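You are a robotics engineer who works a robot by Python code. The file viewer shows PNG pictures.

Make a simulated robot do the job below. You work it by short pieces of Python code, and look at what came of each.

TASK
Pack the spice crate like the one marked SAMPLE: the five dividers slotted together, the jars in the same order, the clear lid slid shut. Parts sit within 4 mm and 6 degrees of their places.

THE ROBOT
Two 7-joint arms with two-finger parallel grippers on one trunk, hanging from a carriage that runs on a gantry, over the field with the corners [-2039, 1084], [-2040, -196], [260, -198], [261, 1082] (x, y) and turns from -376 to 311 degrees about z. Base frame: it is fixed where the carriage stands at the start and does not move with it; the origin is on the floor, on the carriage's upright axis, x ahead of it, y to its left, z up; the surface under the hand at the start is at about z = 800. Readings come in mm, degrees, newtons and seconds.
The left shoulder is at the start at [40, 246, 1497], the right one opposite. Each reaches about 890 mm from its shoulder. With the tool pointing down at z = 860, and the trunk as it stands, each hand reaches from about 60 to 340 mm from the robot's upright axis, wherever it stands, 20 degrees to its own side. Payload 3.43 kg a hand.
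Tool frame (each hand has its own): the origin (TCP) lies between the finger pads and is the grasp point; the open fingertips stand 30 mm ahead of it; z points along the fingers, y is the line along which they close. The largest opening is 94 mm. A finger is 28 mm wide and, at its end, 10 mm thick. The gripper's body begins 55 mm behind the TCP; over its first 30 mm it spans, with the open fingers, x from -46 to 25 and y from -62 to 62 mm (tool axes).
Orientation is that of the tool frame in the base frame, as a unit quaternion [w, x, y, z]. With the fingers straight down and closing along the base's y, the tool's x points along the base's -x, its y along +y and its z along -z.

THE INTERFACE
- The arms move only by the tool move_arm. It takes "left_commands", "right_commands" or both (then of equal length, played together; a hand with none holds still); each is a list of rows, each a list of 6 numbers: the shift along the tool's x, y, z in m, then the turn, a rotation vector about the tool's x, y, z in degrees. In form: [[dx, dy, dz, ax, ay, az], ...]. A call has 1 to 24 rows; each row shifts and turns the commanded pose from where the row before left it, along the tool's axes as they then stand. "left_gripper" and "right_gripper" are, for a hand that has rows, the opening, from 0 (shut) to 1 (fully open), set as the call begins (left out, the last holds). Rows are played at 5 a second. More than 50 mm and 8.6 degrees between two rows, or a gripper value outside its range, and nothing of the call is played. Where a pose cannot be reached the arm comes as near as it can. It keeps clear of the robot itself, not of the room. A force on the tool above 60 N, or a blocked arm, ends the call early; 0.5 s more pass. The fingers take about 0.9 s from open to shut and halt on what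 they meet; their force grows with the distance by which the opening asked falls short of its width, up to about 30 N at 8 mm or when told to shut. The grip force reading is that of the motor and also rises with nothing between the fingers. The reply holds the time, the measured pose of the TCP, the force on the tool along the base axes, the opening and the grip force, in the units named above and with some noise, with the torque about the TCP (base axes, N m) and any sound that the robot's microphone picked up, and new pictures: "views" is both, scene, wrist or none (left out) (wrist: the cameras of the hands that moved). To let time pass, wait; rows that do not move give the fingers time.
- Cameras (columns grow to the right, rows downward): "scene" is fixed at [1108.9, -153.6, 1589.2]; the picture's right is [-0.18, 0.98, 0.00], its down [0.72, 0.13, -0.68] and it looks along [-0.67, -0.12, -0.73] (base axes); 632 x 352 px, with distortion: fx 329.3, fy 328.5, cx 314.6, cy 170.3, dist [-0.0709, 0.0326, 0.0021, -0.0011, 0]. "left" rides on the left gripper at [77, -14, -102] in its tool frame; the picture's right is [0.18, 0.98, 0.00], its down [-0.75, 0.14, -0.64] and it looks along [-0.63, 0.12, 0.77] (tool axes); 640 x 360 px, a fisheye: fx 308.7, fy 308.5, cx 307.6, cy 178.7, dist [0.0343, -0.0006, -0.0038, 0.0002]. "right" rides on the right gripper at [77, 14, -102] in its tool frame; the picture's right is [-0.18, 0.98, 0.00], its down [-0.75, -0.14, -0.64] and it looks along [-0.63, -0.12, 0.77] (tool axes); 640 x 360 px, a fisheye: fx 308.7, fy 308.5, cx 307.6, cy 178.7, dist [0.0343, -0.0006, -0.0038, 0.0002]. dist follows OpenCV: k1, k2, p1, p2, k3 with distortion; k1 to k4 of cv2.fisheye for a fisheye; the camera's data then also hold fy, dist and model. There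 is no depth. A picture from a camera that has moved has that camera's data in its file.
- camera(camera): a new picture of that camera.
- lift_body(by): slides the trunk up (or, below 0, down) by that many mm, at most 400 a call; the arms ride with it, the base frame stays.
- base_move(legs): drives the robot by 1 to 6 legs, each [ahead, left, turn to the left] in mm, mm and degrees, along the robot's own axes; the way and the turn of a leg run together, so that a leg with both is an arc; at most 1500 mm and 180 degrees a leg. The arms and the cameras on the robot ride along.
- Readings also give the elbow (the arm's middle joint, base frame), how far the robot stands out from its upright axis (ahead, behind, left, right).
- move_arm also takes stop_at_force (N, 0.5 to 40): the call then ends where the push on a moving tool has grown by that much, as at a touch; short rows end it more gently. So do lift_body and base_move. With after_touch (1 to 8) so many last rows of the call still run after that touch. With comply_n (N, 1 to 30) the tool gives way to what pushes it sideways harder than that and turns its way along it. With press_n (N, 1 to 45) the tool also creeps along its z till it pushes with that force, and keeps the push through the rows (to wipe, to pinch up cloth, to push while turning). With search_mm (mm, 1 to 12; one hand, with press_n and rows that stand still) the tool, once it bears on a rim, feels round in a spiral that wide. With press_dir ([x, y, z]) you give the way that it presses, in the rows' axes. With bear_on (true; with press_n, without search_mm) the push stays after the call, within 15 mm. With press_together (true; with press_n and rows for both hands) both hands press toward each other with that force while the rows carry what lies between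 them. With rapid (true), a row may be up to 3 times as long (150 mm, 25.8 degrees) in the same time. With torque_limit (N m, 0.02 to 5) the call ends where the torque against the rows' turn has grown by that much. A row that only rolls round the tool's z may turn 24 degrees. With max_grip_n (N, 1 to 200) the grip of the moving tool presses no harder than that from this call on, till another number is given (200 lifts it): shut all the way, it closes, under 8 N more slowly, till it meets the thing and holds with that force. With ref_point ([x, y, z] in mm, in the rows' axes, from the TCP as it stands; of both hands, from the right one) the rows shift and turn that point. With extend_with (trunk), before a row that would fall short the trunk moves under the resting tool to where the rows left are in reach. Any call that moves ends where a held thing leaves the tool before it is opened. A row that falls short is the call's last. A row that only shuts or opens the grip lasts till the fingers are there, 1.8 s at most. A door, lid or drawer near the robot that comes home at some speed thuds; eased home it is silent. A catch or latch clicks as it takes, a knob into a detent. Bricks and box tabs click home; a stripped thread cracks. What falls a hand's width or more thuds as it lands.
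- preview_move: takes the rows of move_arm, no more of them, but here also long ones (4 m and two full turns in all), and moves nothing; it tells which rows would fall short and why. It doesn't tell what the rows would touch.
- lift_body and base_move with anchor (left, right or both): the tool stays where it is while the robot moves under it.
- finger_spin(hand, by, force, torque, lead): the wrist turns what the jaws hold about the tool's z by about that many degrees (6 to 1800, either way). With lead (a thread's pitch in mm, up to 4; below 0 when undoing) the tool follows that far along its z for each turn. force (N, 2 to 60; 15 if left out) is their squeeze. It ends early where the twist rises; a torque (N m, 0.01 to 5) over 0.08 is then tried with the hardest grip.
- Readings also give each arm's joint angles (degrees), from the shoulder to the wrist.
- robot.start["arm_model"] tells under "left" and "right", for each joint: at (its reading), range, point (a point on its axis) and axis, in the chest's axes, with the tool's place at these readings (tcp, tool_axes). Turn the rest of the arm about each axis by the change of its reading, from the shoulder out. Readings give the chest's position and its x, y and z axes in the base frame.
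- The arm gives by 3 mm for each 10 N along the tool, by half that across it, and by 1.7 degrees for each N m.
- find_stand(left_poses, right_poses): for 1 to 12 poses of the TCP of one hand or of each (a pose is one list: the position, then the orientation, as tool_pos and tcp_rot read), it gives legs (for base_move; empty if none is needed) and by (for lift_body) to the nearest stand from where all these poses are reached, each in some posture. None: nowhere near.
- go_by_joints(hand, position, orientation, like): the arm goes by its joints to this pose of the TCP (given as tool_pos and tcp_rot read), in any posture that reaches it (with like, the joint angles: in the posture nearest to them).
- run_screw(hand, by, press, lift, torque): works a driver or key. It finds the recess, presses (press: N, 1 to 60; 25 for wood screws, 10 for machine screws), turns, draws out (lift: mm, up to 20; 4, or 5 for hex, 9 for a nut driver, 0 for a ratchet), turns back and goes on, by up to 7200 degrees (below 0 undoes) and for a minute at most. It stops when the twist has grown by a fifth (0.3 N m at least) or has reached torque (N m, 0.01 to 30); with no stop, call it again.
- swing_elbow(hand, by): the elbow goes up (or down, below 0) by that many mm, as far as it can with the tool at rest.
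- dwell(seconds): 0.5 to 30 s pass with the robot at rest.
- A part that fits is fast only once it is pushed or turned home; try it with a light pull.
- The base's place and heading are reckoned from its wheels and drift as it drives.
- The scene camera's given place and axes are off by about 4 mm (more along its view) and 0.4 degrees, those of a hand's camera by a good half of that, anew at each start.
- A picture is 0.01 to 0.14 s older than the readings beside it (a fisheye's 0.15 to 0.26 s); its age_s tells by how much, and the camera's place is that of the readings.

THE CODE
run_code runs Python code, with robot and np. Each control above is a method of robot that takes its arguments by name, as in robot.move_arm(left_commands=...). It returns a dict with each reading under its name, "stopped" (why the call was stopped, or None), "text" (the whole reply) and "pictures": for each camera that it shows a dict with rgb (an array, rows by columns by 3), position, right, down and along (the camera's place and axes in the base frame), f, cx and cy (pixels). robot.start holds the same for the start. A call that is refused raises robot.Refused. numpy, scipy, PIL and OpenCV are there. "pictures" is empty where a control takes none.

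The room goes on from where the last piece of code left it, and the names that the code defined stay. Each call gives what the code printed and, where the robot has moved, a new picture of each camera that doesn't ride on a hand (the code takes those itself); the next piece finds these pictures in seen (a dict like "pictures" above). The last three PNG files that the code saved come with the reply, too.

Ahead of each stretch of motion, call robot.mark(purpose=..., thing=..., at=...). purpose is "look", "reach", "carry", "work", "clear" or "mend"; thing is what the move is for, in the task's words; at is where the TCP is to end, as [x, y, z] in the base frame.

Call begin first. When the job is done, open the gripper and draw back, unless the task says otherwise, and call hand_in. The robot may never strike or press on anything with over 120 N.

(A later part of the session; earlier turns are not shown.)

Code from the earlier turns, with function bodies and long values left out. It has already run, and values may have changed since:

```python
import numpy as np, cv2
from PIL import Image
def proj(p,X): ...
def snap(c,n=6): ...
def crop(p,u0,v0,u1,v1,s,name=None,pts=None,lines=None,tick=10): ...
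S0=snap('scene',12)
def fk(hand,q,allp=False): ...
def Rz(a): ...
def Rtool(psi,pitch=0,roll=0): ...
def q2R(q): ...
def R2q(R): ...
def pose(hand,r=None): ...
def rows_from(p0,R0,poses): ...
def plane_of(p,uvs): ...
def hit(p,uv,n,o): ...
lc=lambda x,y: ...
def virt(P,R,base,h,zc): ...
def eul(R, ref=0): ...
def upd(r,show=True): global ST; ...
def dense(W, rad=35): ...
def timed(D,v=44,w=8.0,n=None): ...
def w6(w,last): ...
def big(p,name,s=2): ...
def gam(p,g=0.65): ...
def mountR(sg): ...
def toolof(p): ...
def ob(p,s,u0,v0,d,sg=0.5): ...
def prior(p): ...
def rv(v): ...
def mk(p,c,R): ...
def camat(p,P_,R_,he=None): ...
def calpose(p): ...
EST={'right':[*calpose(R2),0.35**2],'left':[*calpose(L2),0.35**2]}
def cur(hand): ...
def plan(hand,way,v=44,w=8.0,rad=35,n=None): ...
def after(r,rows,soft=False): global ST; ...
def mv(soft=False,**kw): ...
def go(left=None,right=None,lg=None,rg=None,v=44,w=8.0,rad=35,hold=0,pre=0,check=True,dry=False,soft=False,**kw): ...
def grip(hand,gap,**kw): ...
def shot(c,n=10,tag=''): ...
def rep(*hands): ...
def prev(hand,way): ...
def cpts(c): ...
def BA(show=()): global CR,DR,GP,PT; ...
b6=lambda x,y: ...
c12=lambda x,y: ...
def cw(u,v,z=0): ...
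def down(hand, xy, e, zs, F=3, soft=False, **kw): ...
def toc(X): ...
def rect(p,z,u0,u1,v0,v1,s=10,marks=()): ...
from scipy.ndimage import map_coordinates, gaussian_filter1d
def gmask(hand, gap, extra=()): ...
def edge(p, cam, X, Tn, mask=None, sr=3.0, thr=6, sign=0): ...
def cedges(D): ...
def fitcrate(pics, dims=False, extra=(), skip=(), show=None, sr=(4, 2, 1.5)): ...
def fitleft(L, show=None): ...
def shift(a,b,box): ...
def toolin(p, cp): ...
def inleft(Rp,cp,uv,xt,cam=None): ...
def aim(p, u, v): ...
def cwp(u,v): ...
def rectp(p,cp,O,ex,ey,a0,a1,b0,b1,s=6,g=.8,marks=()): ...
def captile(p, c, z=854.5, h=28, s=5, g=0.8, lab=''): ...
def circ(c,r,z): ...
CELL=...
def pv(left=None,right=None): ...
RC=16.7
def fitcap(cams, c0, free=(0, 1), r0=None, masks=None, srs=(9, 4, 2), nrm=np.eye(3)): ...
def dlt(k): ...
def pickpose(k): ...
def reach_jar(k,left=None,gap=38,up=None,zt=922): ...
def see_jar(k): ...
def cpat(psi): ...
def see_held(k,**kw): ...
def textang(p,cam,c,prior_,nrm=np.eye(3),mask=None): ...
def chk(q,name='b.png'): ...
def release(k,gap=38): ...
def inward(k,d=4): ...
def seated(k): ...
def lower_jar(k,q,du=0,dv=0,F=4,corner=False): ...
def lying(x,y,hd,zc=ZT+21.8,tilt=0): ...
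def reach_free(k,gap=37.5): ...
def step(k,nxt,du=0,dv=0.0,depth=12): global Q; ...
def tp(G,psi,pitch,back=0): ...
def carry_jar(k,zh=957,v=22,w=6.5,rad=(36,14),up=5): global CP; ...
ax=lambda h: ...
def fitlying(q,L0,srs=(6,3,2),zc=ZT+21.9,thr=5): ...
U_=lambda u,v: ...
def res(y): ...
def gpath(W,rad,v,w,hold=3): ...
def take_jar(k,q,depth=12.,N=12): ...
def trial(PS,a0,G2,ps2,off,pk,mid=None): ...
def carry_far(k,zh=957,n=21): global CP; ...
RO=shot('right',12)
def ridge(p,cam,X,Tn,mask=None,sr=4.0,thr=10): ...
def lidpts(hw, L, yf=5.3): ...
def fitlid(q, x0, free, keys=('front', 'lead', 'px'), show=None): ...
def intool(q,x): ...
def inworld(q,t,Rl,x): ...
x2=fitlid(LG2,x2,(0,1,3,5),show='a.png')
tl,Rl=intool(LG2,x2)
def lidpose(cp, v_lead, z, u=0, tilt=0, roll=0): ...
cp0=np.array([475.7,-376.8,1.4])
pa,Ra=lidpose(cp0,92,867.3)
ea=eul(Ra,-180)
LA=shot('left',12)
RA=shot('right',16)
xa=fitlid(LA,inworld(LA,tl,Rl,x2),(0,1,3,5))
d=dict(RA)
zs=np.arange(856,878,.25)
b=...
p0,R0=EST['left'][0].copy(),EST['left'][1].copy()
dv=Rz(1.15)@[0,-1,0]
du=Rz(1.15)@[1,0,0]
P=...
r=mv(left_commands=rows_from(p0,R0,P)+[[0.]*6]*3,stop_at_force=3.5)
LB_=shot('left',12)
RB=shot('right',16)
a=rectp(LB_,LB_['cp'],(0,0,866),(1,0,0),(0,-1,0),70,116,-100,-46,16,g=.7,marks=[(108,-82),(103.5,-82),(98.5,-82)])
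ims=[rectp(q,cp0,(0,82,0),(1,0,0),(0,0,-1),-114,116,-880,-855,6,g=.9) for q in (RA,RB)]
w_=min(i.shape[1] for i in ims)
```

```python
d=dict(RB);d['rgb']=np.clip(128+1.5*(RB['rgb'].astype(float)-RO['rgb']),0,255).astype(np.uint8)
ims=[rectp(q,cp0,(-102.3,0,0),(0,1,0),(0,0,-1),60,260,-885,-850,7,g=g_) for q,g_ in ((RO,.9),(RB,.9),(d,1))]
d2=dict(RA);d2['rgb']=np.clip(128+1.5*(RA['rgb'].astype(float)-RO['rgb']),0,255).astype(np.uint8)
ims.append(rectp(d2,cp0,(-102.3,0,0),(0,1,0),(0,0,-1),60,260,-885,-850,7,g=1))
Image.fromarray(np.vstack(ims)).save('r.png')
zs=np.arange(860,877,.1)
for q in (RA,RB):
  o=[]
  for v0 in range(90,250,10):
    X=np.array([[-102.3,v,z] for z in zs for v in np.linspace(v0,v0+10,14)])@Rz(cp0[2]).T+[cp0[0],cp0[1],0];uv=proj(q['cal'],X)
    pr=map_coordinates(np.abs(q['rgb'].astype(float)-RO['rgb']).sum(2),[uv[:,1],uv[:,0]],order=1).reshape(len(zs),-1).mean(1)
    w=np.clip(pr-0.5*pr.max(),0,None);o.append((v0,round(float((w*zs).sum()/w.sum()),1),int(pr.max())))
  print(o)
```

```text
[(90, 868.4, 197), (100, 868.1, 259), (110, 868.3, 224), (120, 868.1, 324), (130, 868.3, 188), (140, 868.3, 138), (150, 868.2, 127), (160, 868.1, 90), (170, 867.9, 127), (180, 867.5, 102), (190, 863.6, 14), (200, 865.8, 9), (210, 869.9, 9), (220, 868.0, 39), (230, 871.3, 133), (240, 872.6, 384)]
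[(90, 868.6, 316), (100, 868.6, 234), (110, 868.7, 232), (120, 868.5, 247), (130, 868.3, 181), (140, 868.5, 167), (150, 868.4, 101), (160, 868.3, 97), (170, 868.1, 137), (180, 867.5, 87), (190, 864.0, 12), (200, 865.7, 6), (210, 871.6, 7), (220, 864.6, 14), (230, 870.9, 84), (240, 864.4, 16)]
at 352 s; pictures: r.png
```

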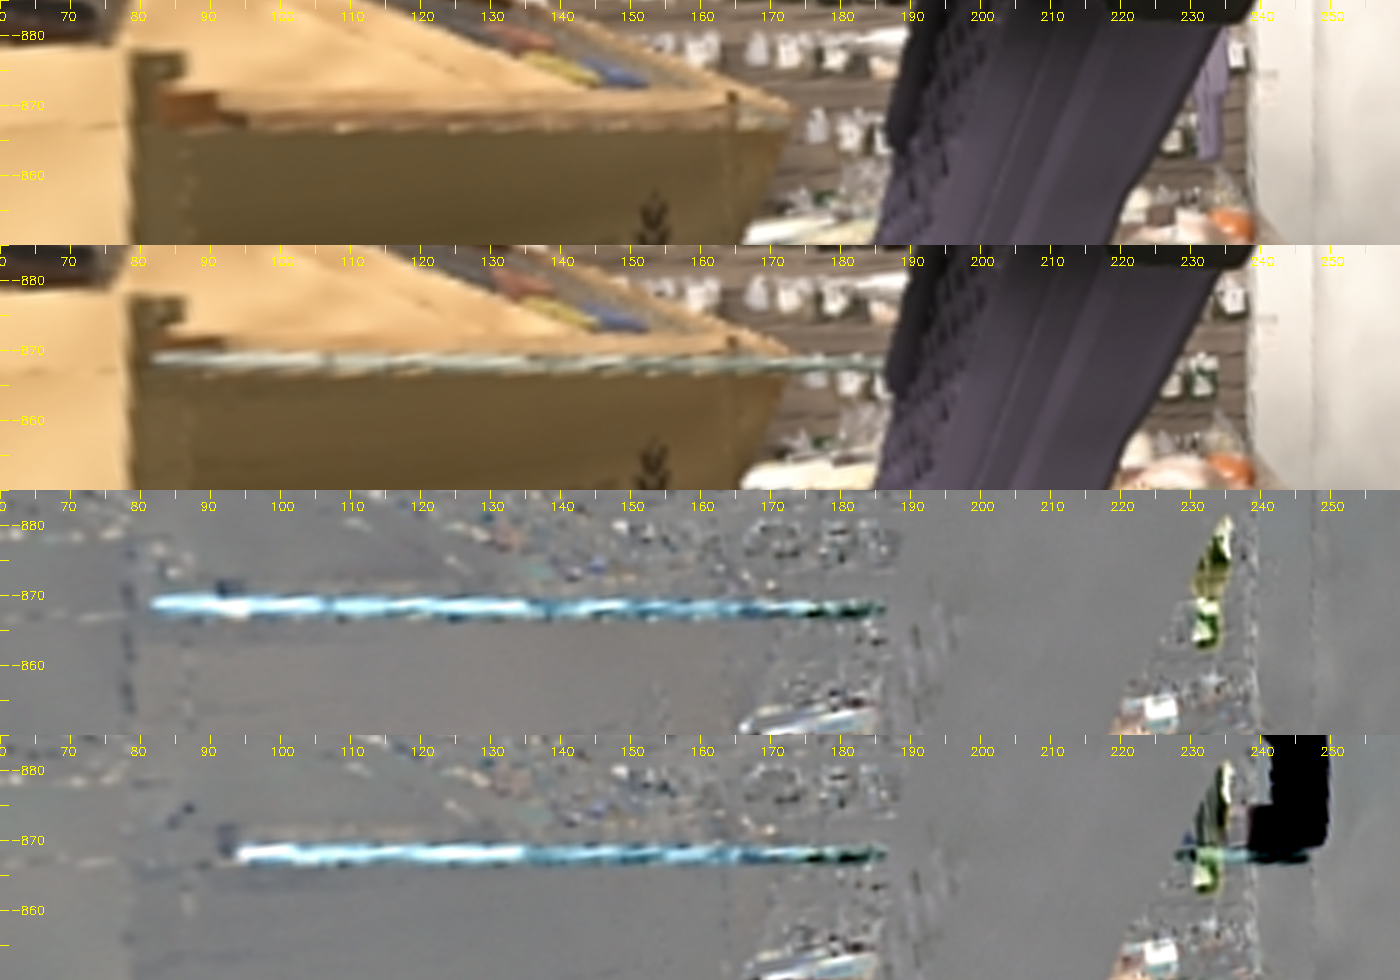

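```python
p0,R0=EST['left'][0].copy(),EST['left'][1].copy();e0=cur('left')[1];dv=Rz(1.2)@[0,-1,0];du=Rz(1.2)@[1,0,0]
ss=np.cumsum([5]+[9.9]*12+[3.5,2.5,1.5,1.4,1.2,1.2,1.2]);print(ss[-8:])
P=[(p0+dv*s+du*0.2*min(1,s/40)+[0,0,1.0*min(1,s/60)],Rtool(e0[0]+0.15*min(1,s/60),e0[1],e0[2]+0.2*min(1,s/60))) for s in ss]
r=mv(left_commands=rows_from(p0,R0,P)+[[0.]*6]*3,stop_at_force=3.5)
rep('left');print(r.get('left_mean force'),[l for l in r['text'].splitlines() if 'sound' in l or 'click' in l or 'hear' in l])
LC=shot('left',12);RC_=shot('right',16)
CP=LB_['cp'].copy();fitcrate([LC],skip=('Fo','Fi','Bi'))
xc=fitlid(LC,inworld(LC,tl,Rl,x2),(0,1,3,5),keys=('front','lead'))
big(gam(LC,.8),'a.png')
Image.fromarray(rectp(LC,LC['cp'],(0,0,866),(1,0,0),(0,-1,0),-115,115,-100,90,5,g=.7,marks=[(s*u,t*v) for s in (1,-1) for t in (1,-1) for u,v in ((108,82),(60,82),(60,73.3))])).save('l.png')
crop(gam(RC_,.8),250,140,400,215,9,'r.png',tick=5)
```

```text
[123.8 127.3 129.8 131.3 132.7 133.9 135.1 136.3]
STOPPED: stopped in row 20 (left hand): the force on the tool changed by as much as was asked; the commanded pose now lies on the row's line, as far along as the tool got
left t 359.0 p [ 473.35 -301.45  900.42] e [-178.35   -0.18   -0.25] F [0.0, 0.4, -0.2] T [0.11, 0.06, -0.17] gap 11.4 17.9 q [35.7, 3.8, -73.7, 66.9, -69.2, -52.0, 1.2] innov [array([ 0.52,  3.59, -0.59])]
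None []
t 359.0 crate [ 475.66 -377.68    0.96   -0.      0.      0.  ] sd [0.33 0.87 0.17] tool in crate [ -1.03  76.25 900.42] [-179.31   -0.18   -0.25] {'R': (7, 0.0), 'Bo': (38, -0.0)}
[ 474.22 -300.48  867.54   -0.05    0.2     0.9   102.4   153.12] {'front': (8, 0.14), 'lead': (39, 0.06)}
at 359 s; pictures: scene, a.png, l.png, r.png
```

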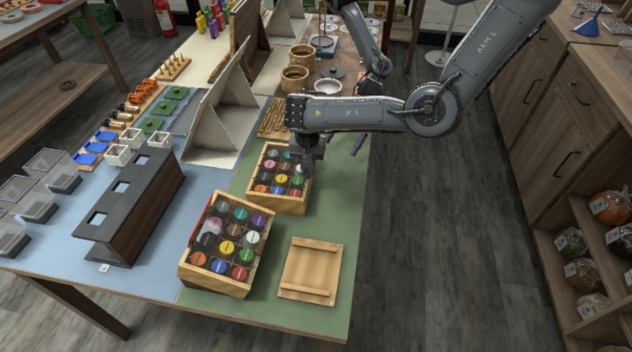

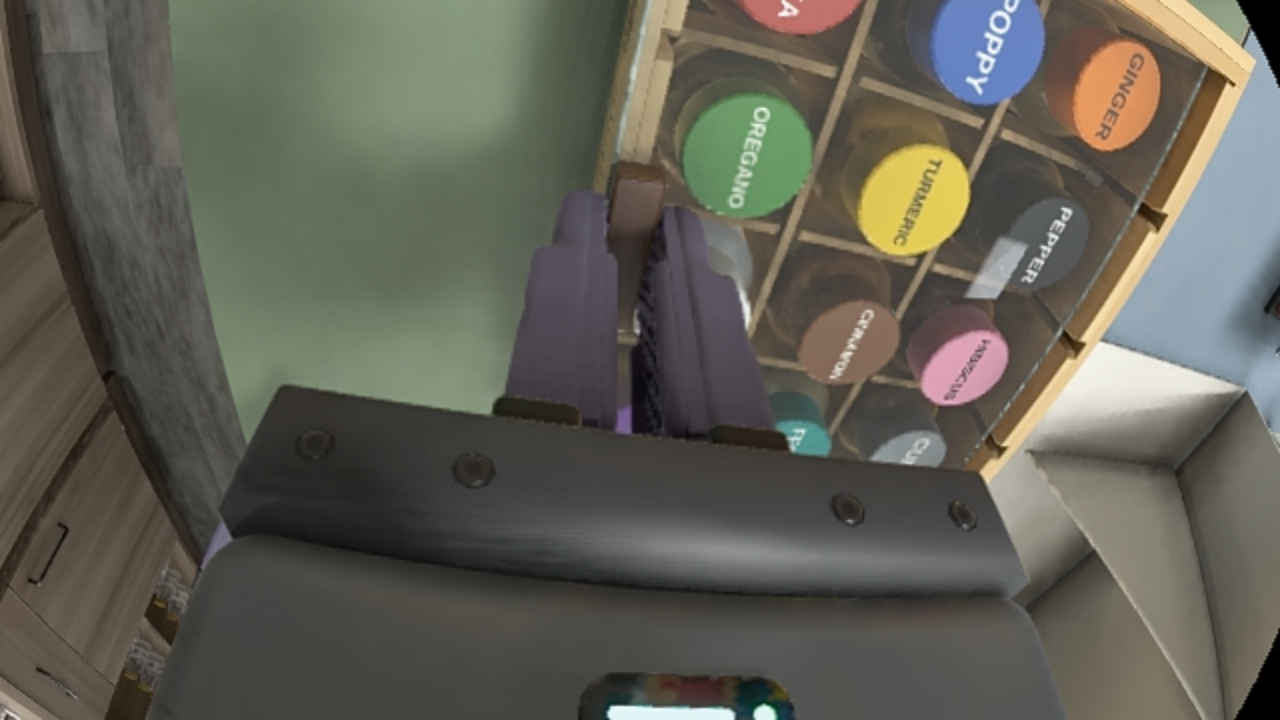

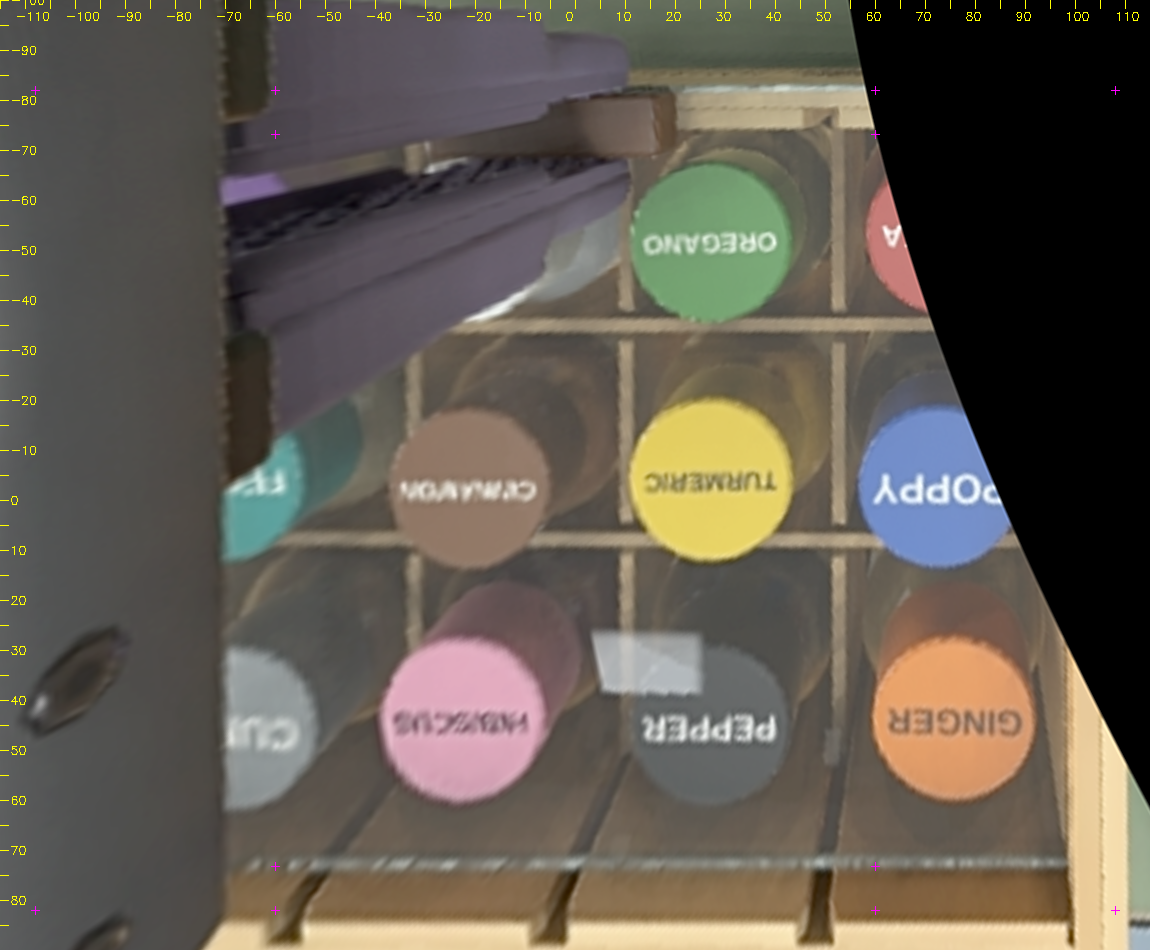

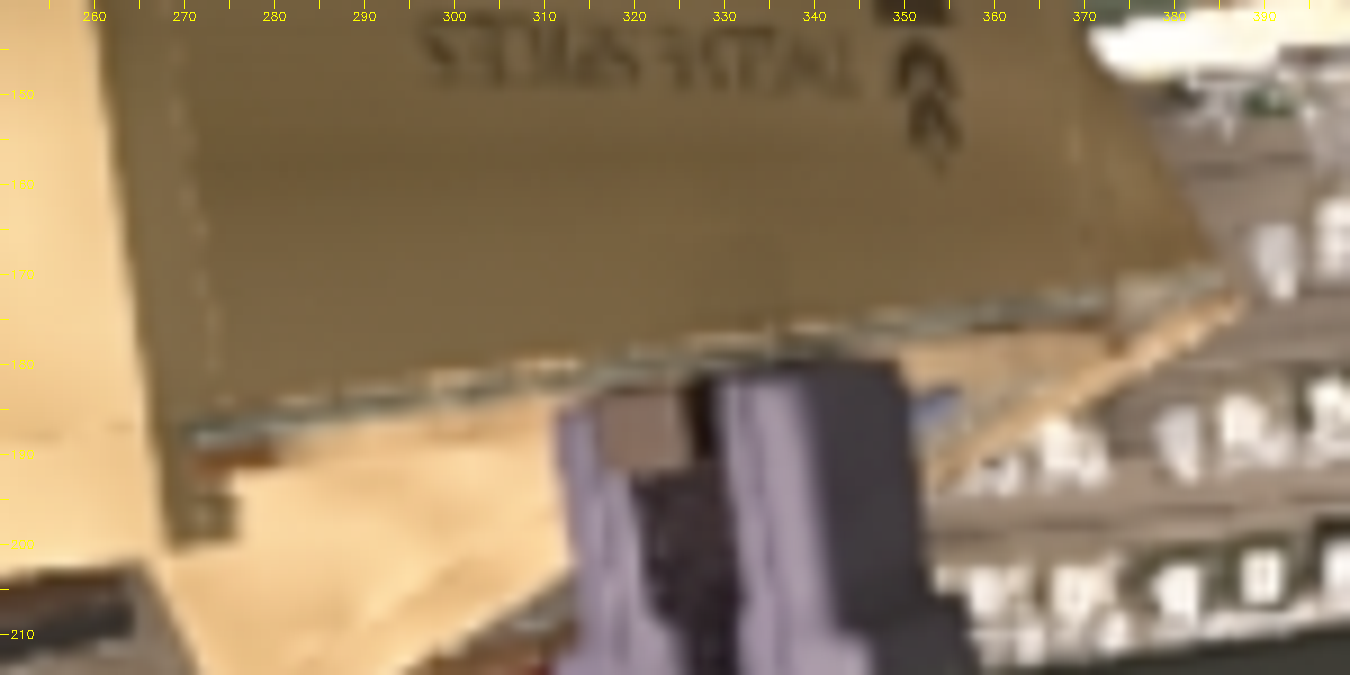

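```python
p,e=cur('left')
robot.mark(purpose='clear',thing='clear lid',at=[545,-190,1010])
r=grip('left',30);print(r['left_finger_gap'],r['left_ft_force'])
pr,er=cur('right')
go(left=[(p[0],p[1],950,*e),(545,-190,1010,-180,0,0)],right=[(pr[0]-8,pr[1]+6,915,er[0],-46,0),(262,-190,985,er[0],-25,0)],lg=94,v=30,rad=25,hold=3)
rep()
LF=shot('left',12);RF=shot('right',12);SF=snap('scene',10)
big(gam(LF,.8),'l.png');big(gam(RF,.8),'r.png');crop(SF,160,125,360,315,6,'s.png',tick=0)
```

```text
29.4 [-0.4, 0.3, 0.1]
left t 362.0 p [ 544.09 -190.66 1010.66] e [-179.89    0.1     0.1 ] F [-0.2, 0.5, -0.5] T [-0.02, -0.02, 0.0] gap 94.0 0.0 q [59.4, 27.1, -96.2, 107.5, -78.6, -32.0, 34.1] innov [array([-1.24, -0.89,  0.9 ])]
right t 362.0 p [ 262.22 -190.07  984.29] e [-25.89 -24.97  -0.19] F [-0.2, 0.1, 0.3] T [0.01, -0.02, -0.02] gap 93.6 0.0 q [-19.7, 38.8, -80.6, 126.7, 66.5, -50.9, -3.2] innov [array([ 0.32, -0.11, -1.01])]
at 362 s; pictures: scene, l.png, r.png, s.png
```

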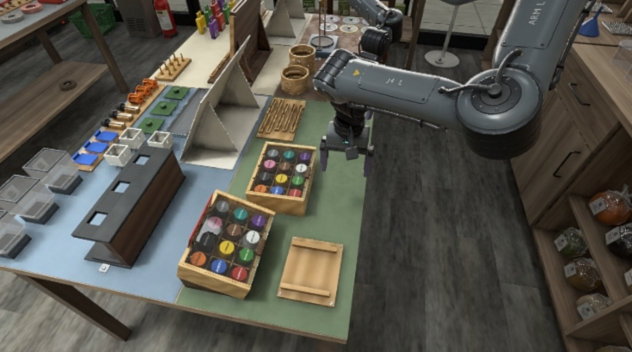

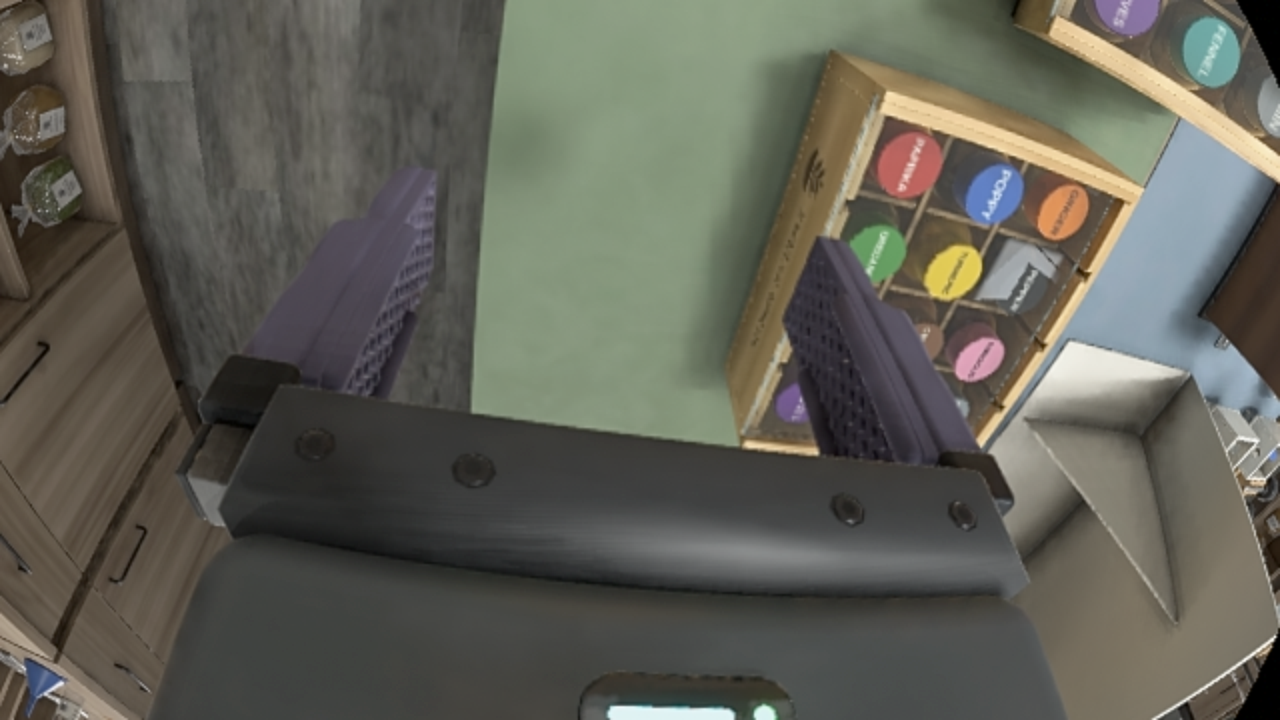

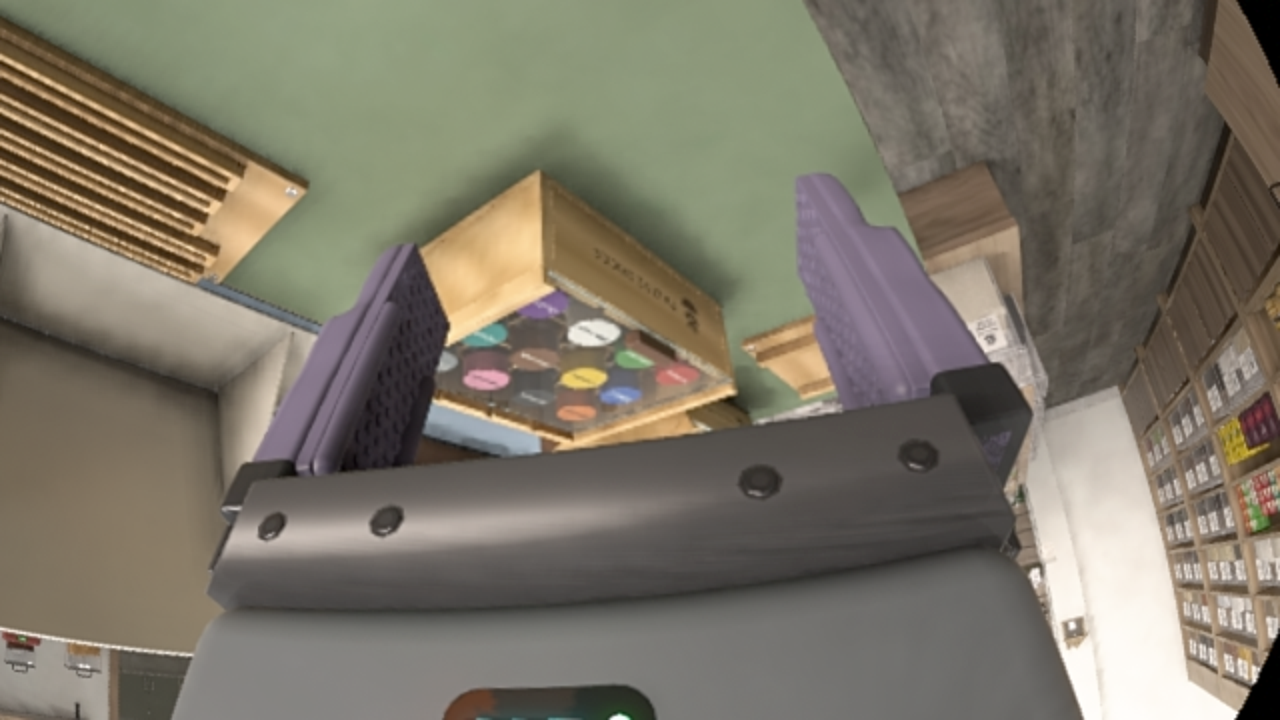

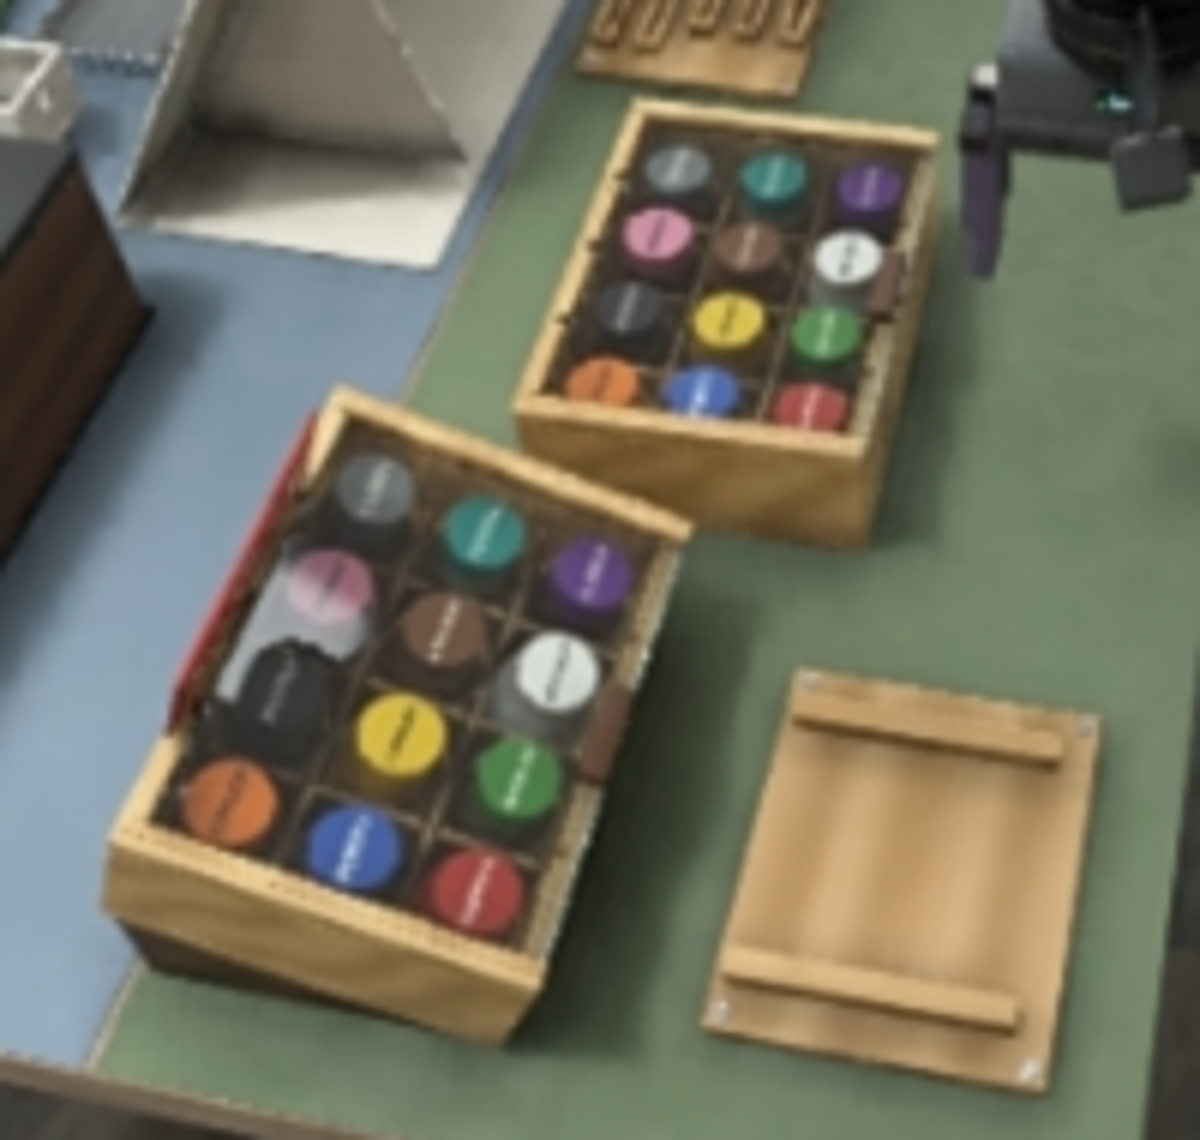

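```python
CP=np.array([475.5,-377.5,1.2]);fitcrate([LF],skip=('Fo','Fi','Bi'))
cp=LF['cp']
mk_=[(u,-v) for u,v in CELL.values()]
a=rectp(LF,cp,(0,0,860.5),(1,0,0),(0,-1,0),-115,115,-92,92,3,g=.8,marks=mk_)
b=rectp(LF,cp,(0,0,866.5),(1,0,0),(0,-1,0),-115,115,-92,92,3,g=.8,marks=[(u,v) for u in (-90,60,90) for v in (-82,73.3)])
Image.fromarray(np.hstack([a,b])).save('l.png')
o=Rz(cp[2])@[0,76.3,0]+[cp[0],cp[1],866.5]
xf=fitlid(LF,[*o,0,0,cp[2],102.4,153.1],(1,5),keys=('front','lead'))
vv=((xf[:3]-[cp[0],cp[1],0])@Rz(cp[2]))[1];print('lid front v',vv+5.3,'lead v',vv+5.3-153.1,'yaw',xf[5]-cp[2])
for k,(u,v) in CELL.items():
    for q in (LF,LC):
        cq=q['cp'];c0=Rz(cq[2])@[u,v,0]+[cq[0],cq[1],860.5];m=gmask('left',q['gap']);uv=proj(q['cal'],circ(c0,RC,860.5))
        ok=(uv[:,0]>3)&(uv[:,0]<636)&(uv[:,1]>3)&(uv[:,1]<356)
        if ok.mean()>.9 and m[uv[ok,1].astype(int),uv[ok,0].astype(int)].mean()<.3:
            x,e_,n=fitcap([(q,q['cal'])],c0,masks=[m],srs=(2.5,2.5,2));qq=dict(q);qq['tag']=k
            print(k,np.round(((x[:3]-c0)@Rz(cq[2]))[:2],1),'text',round(textang(qq,q['cal'],x,180,mask=m)-cq[2],1));break
s0=S0['rgb'].astype(float);s1=SF['rgb'].astype(float);s1*=np.median(s0/(s1+1e-3),axis=(0,1))
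dd=np.clip(np.abs(s1-s0).max(2)*3,0,255).astype(np.uint8)
Image.fromarray(np.vstack([np.hstack([S0['rgb'],SF['rgb']]),np.hstack([np.dstack([dd]*3),0*SF['rgb']])])).save('s.png')
```

```text
t 362.0 crate [ 475.38 -378.3     1.25   -0.17    0.01    0.02] sd [0.19 0.88 0.11] tool in crate [  72.77  186.11 1010.5 ] [-181.13    0.08    0.11] {'R': (39, -0.01), 'Bo': (42, -0.01), 'Eo': (3, 1.28)}
[ 473.72 -301.6   866.5     0.      0.      0.83  102.4   153.1 ] {'front': (29, 0.33), 'lead': (39, 0.36)}
lid front v 82.01754827501551 lead v -71.08245172498448 yaw -0.4212305240992379
pink [-1.6  0.8] text 179.4
black [-1.1 -0.2] text 179.4
orange [0.8 0.5] text 179.5
brown [-0.2 -1.2] text 180.0
yellow [0.5 0.6] text 180.0
blue [-2.3 -1.1] text 180.2
green [-0.1 -0.7] text 181.2
red [-0.1  1.2] text 179.7
at 362 s; pictures: l.png, s.png
```

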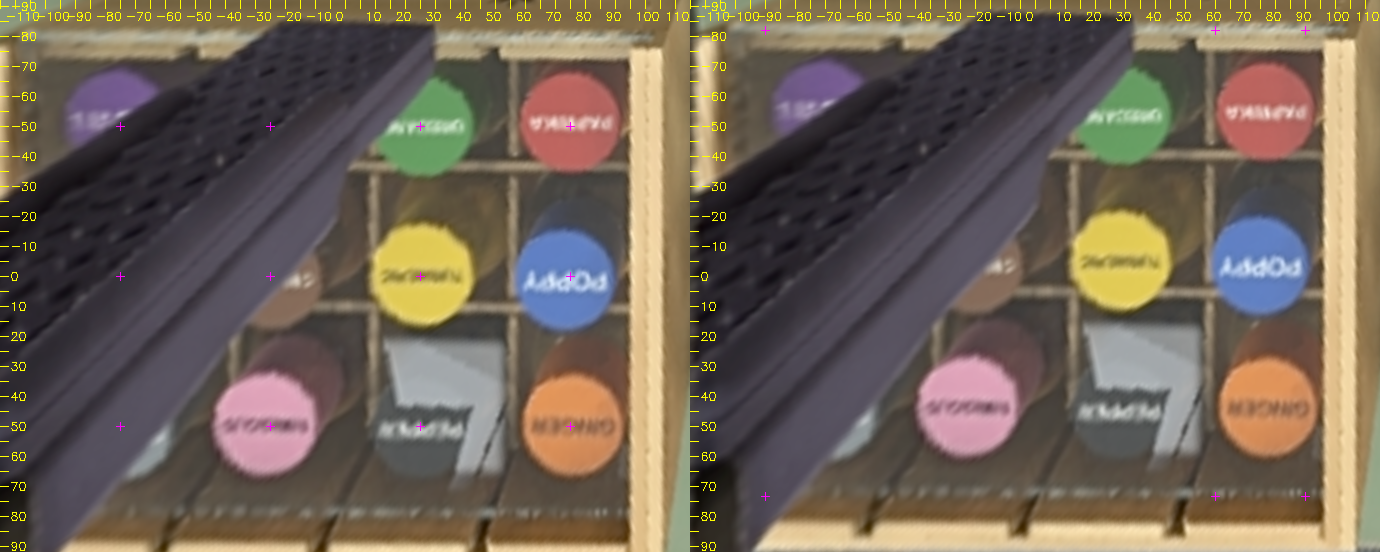

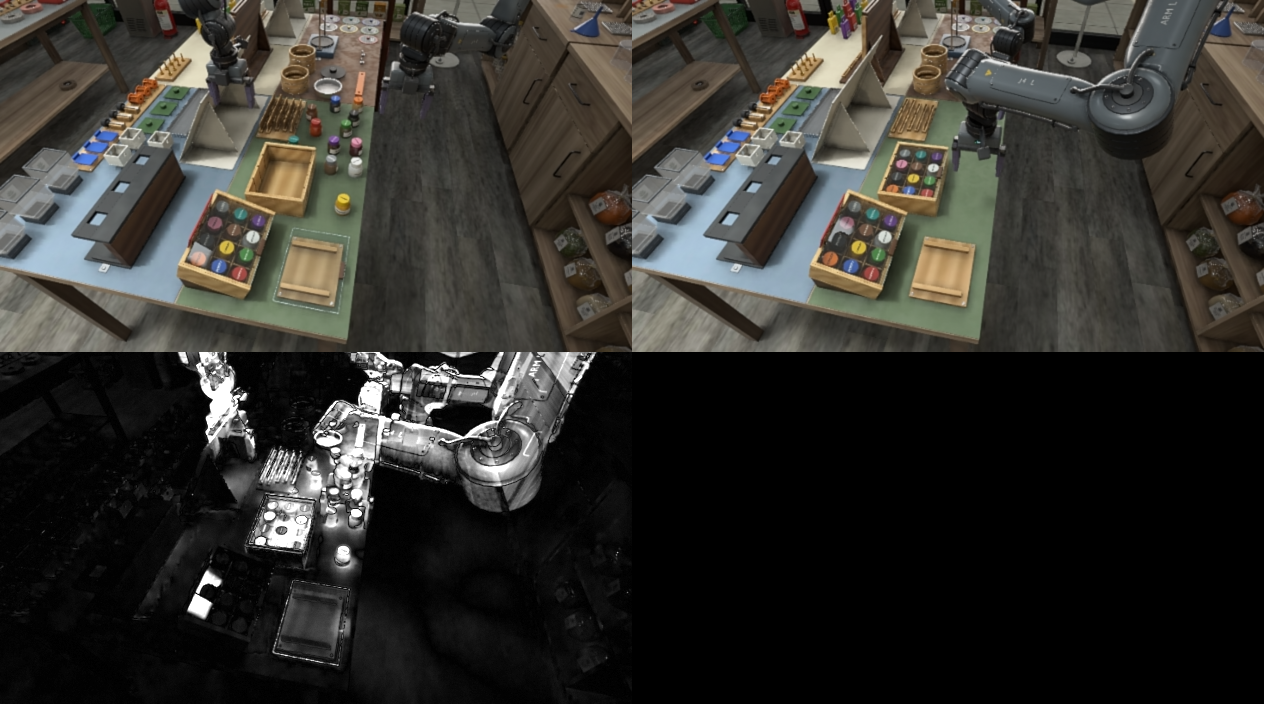

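Request:
hand_in()

```text
Handed in.
```

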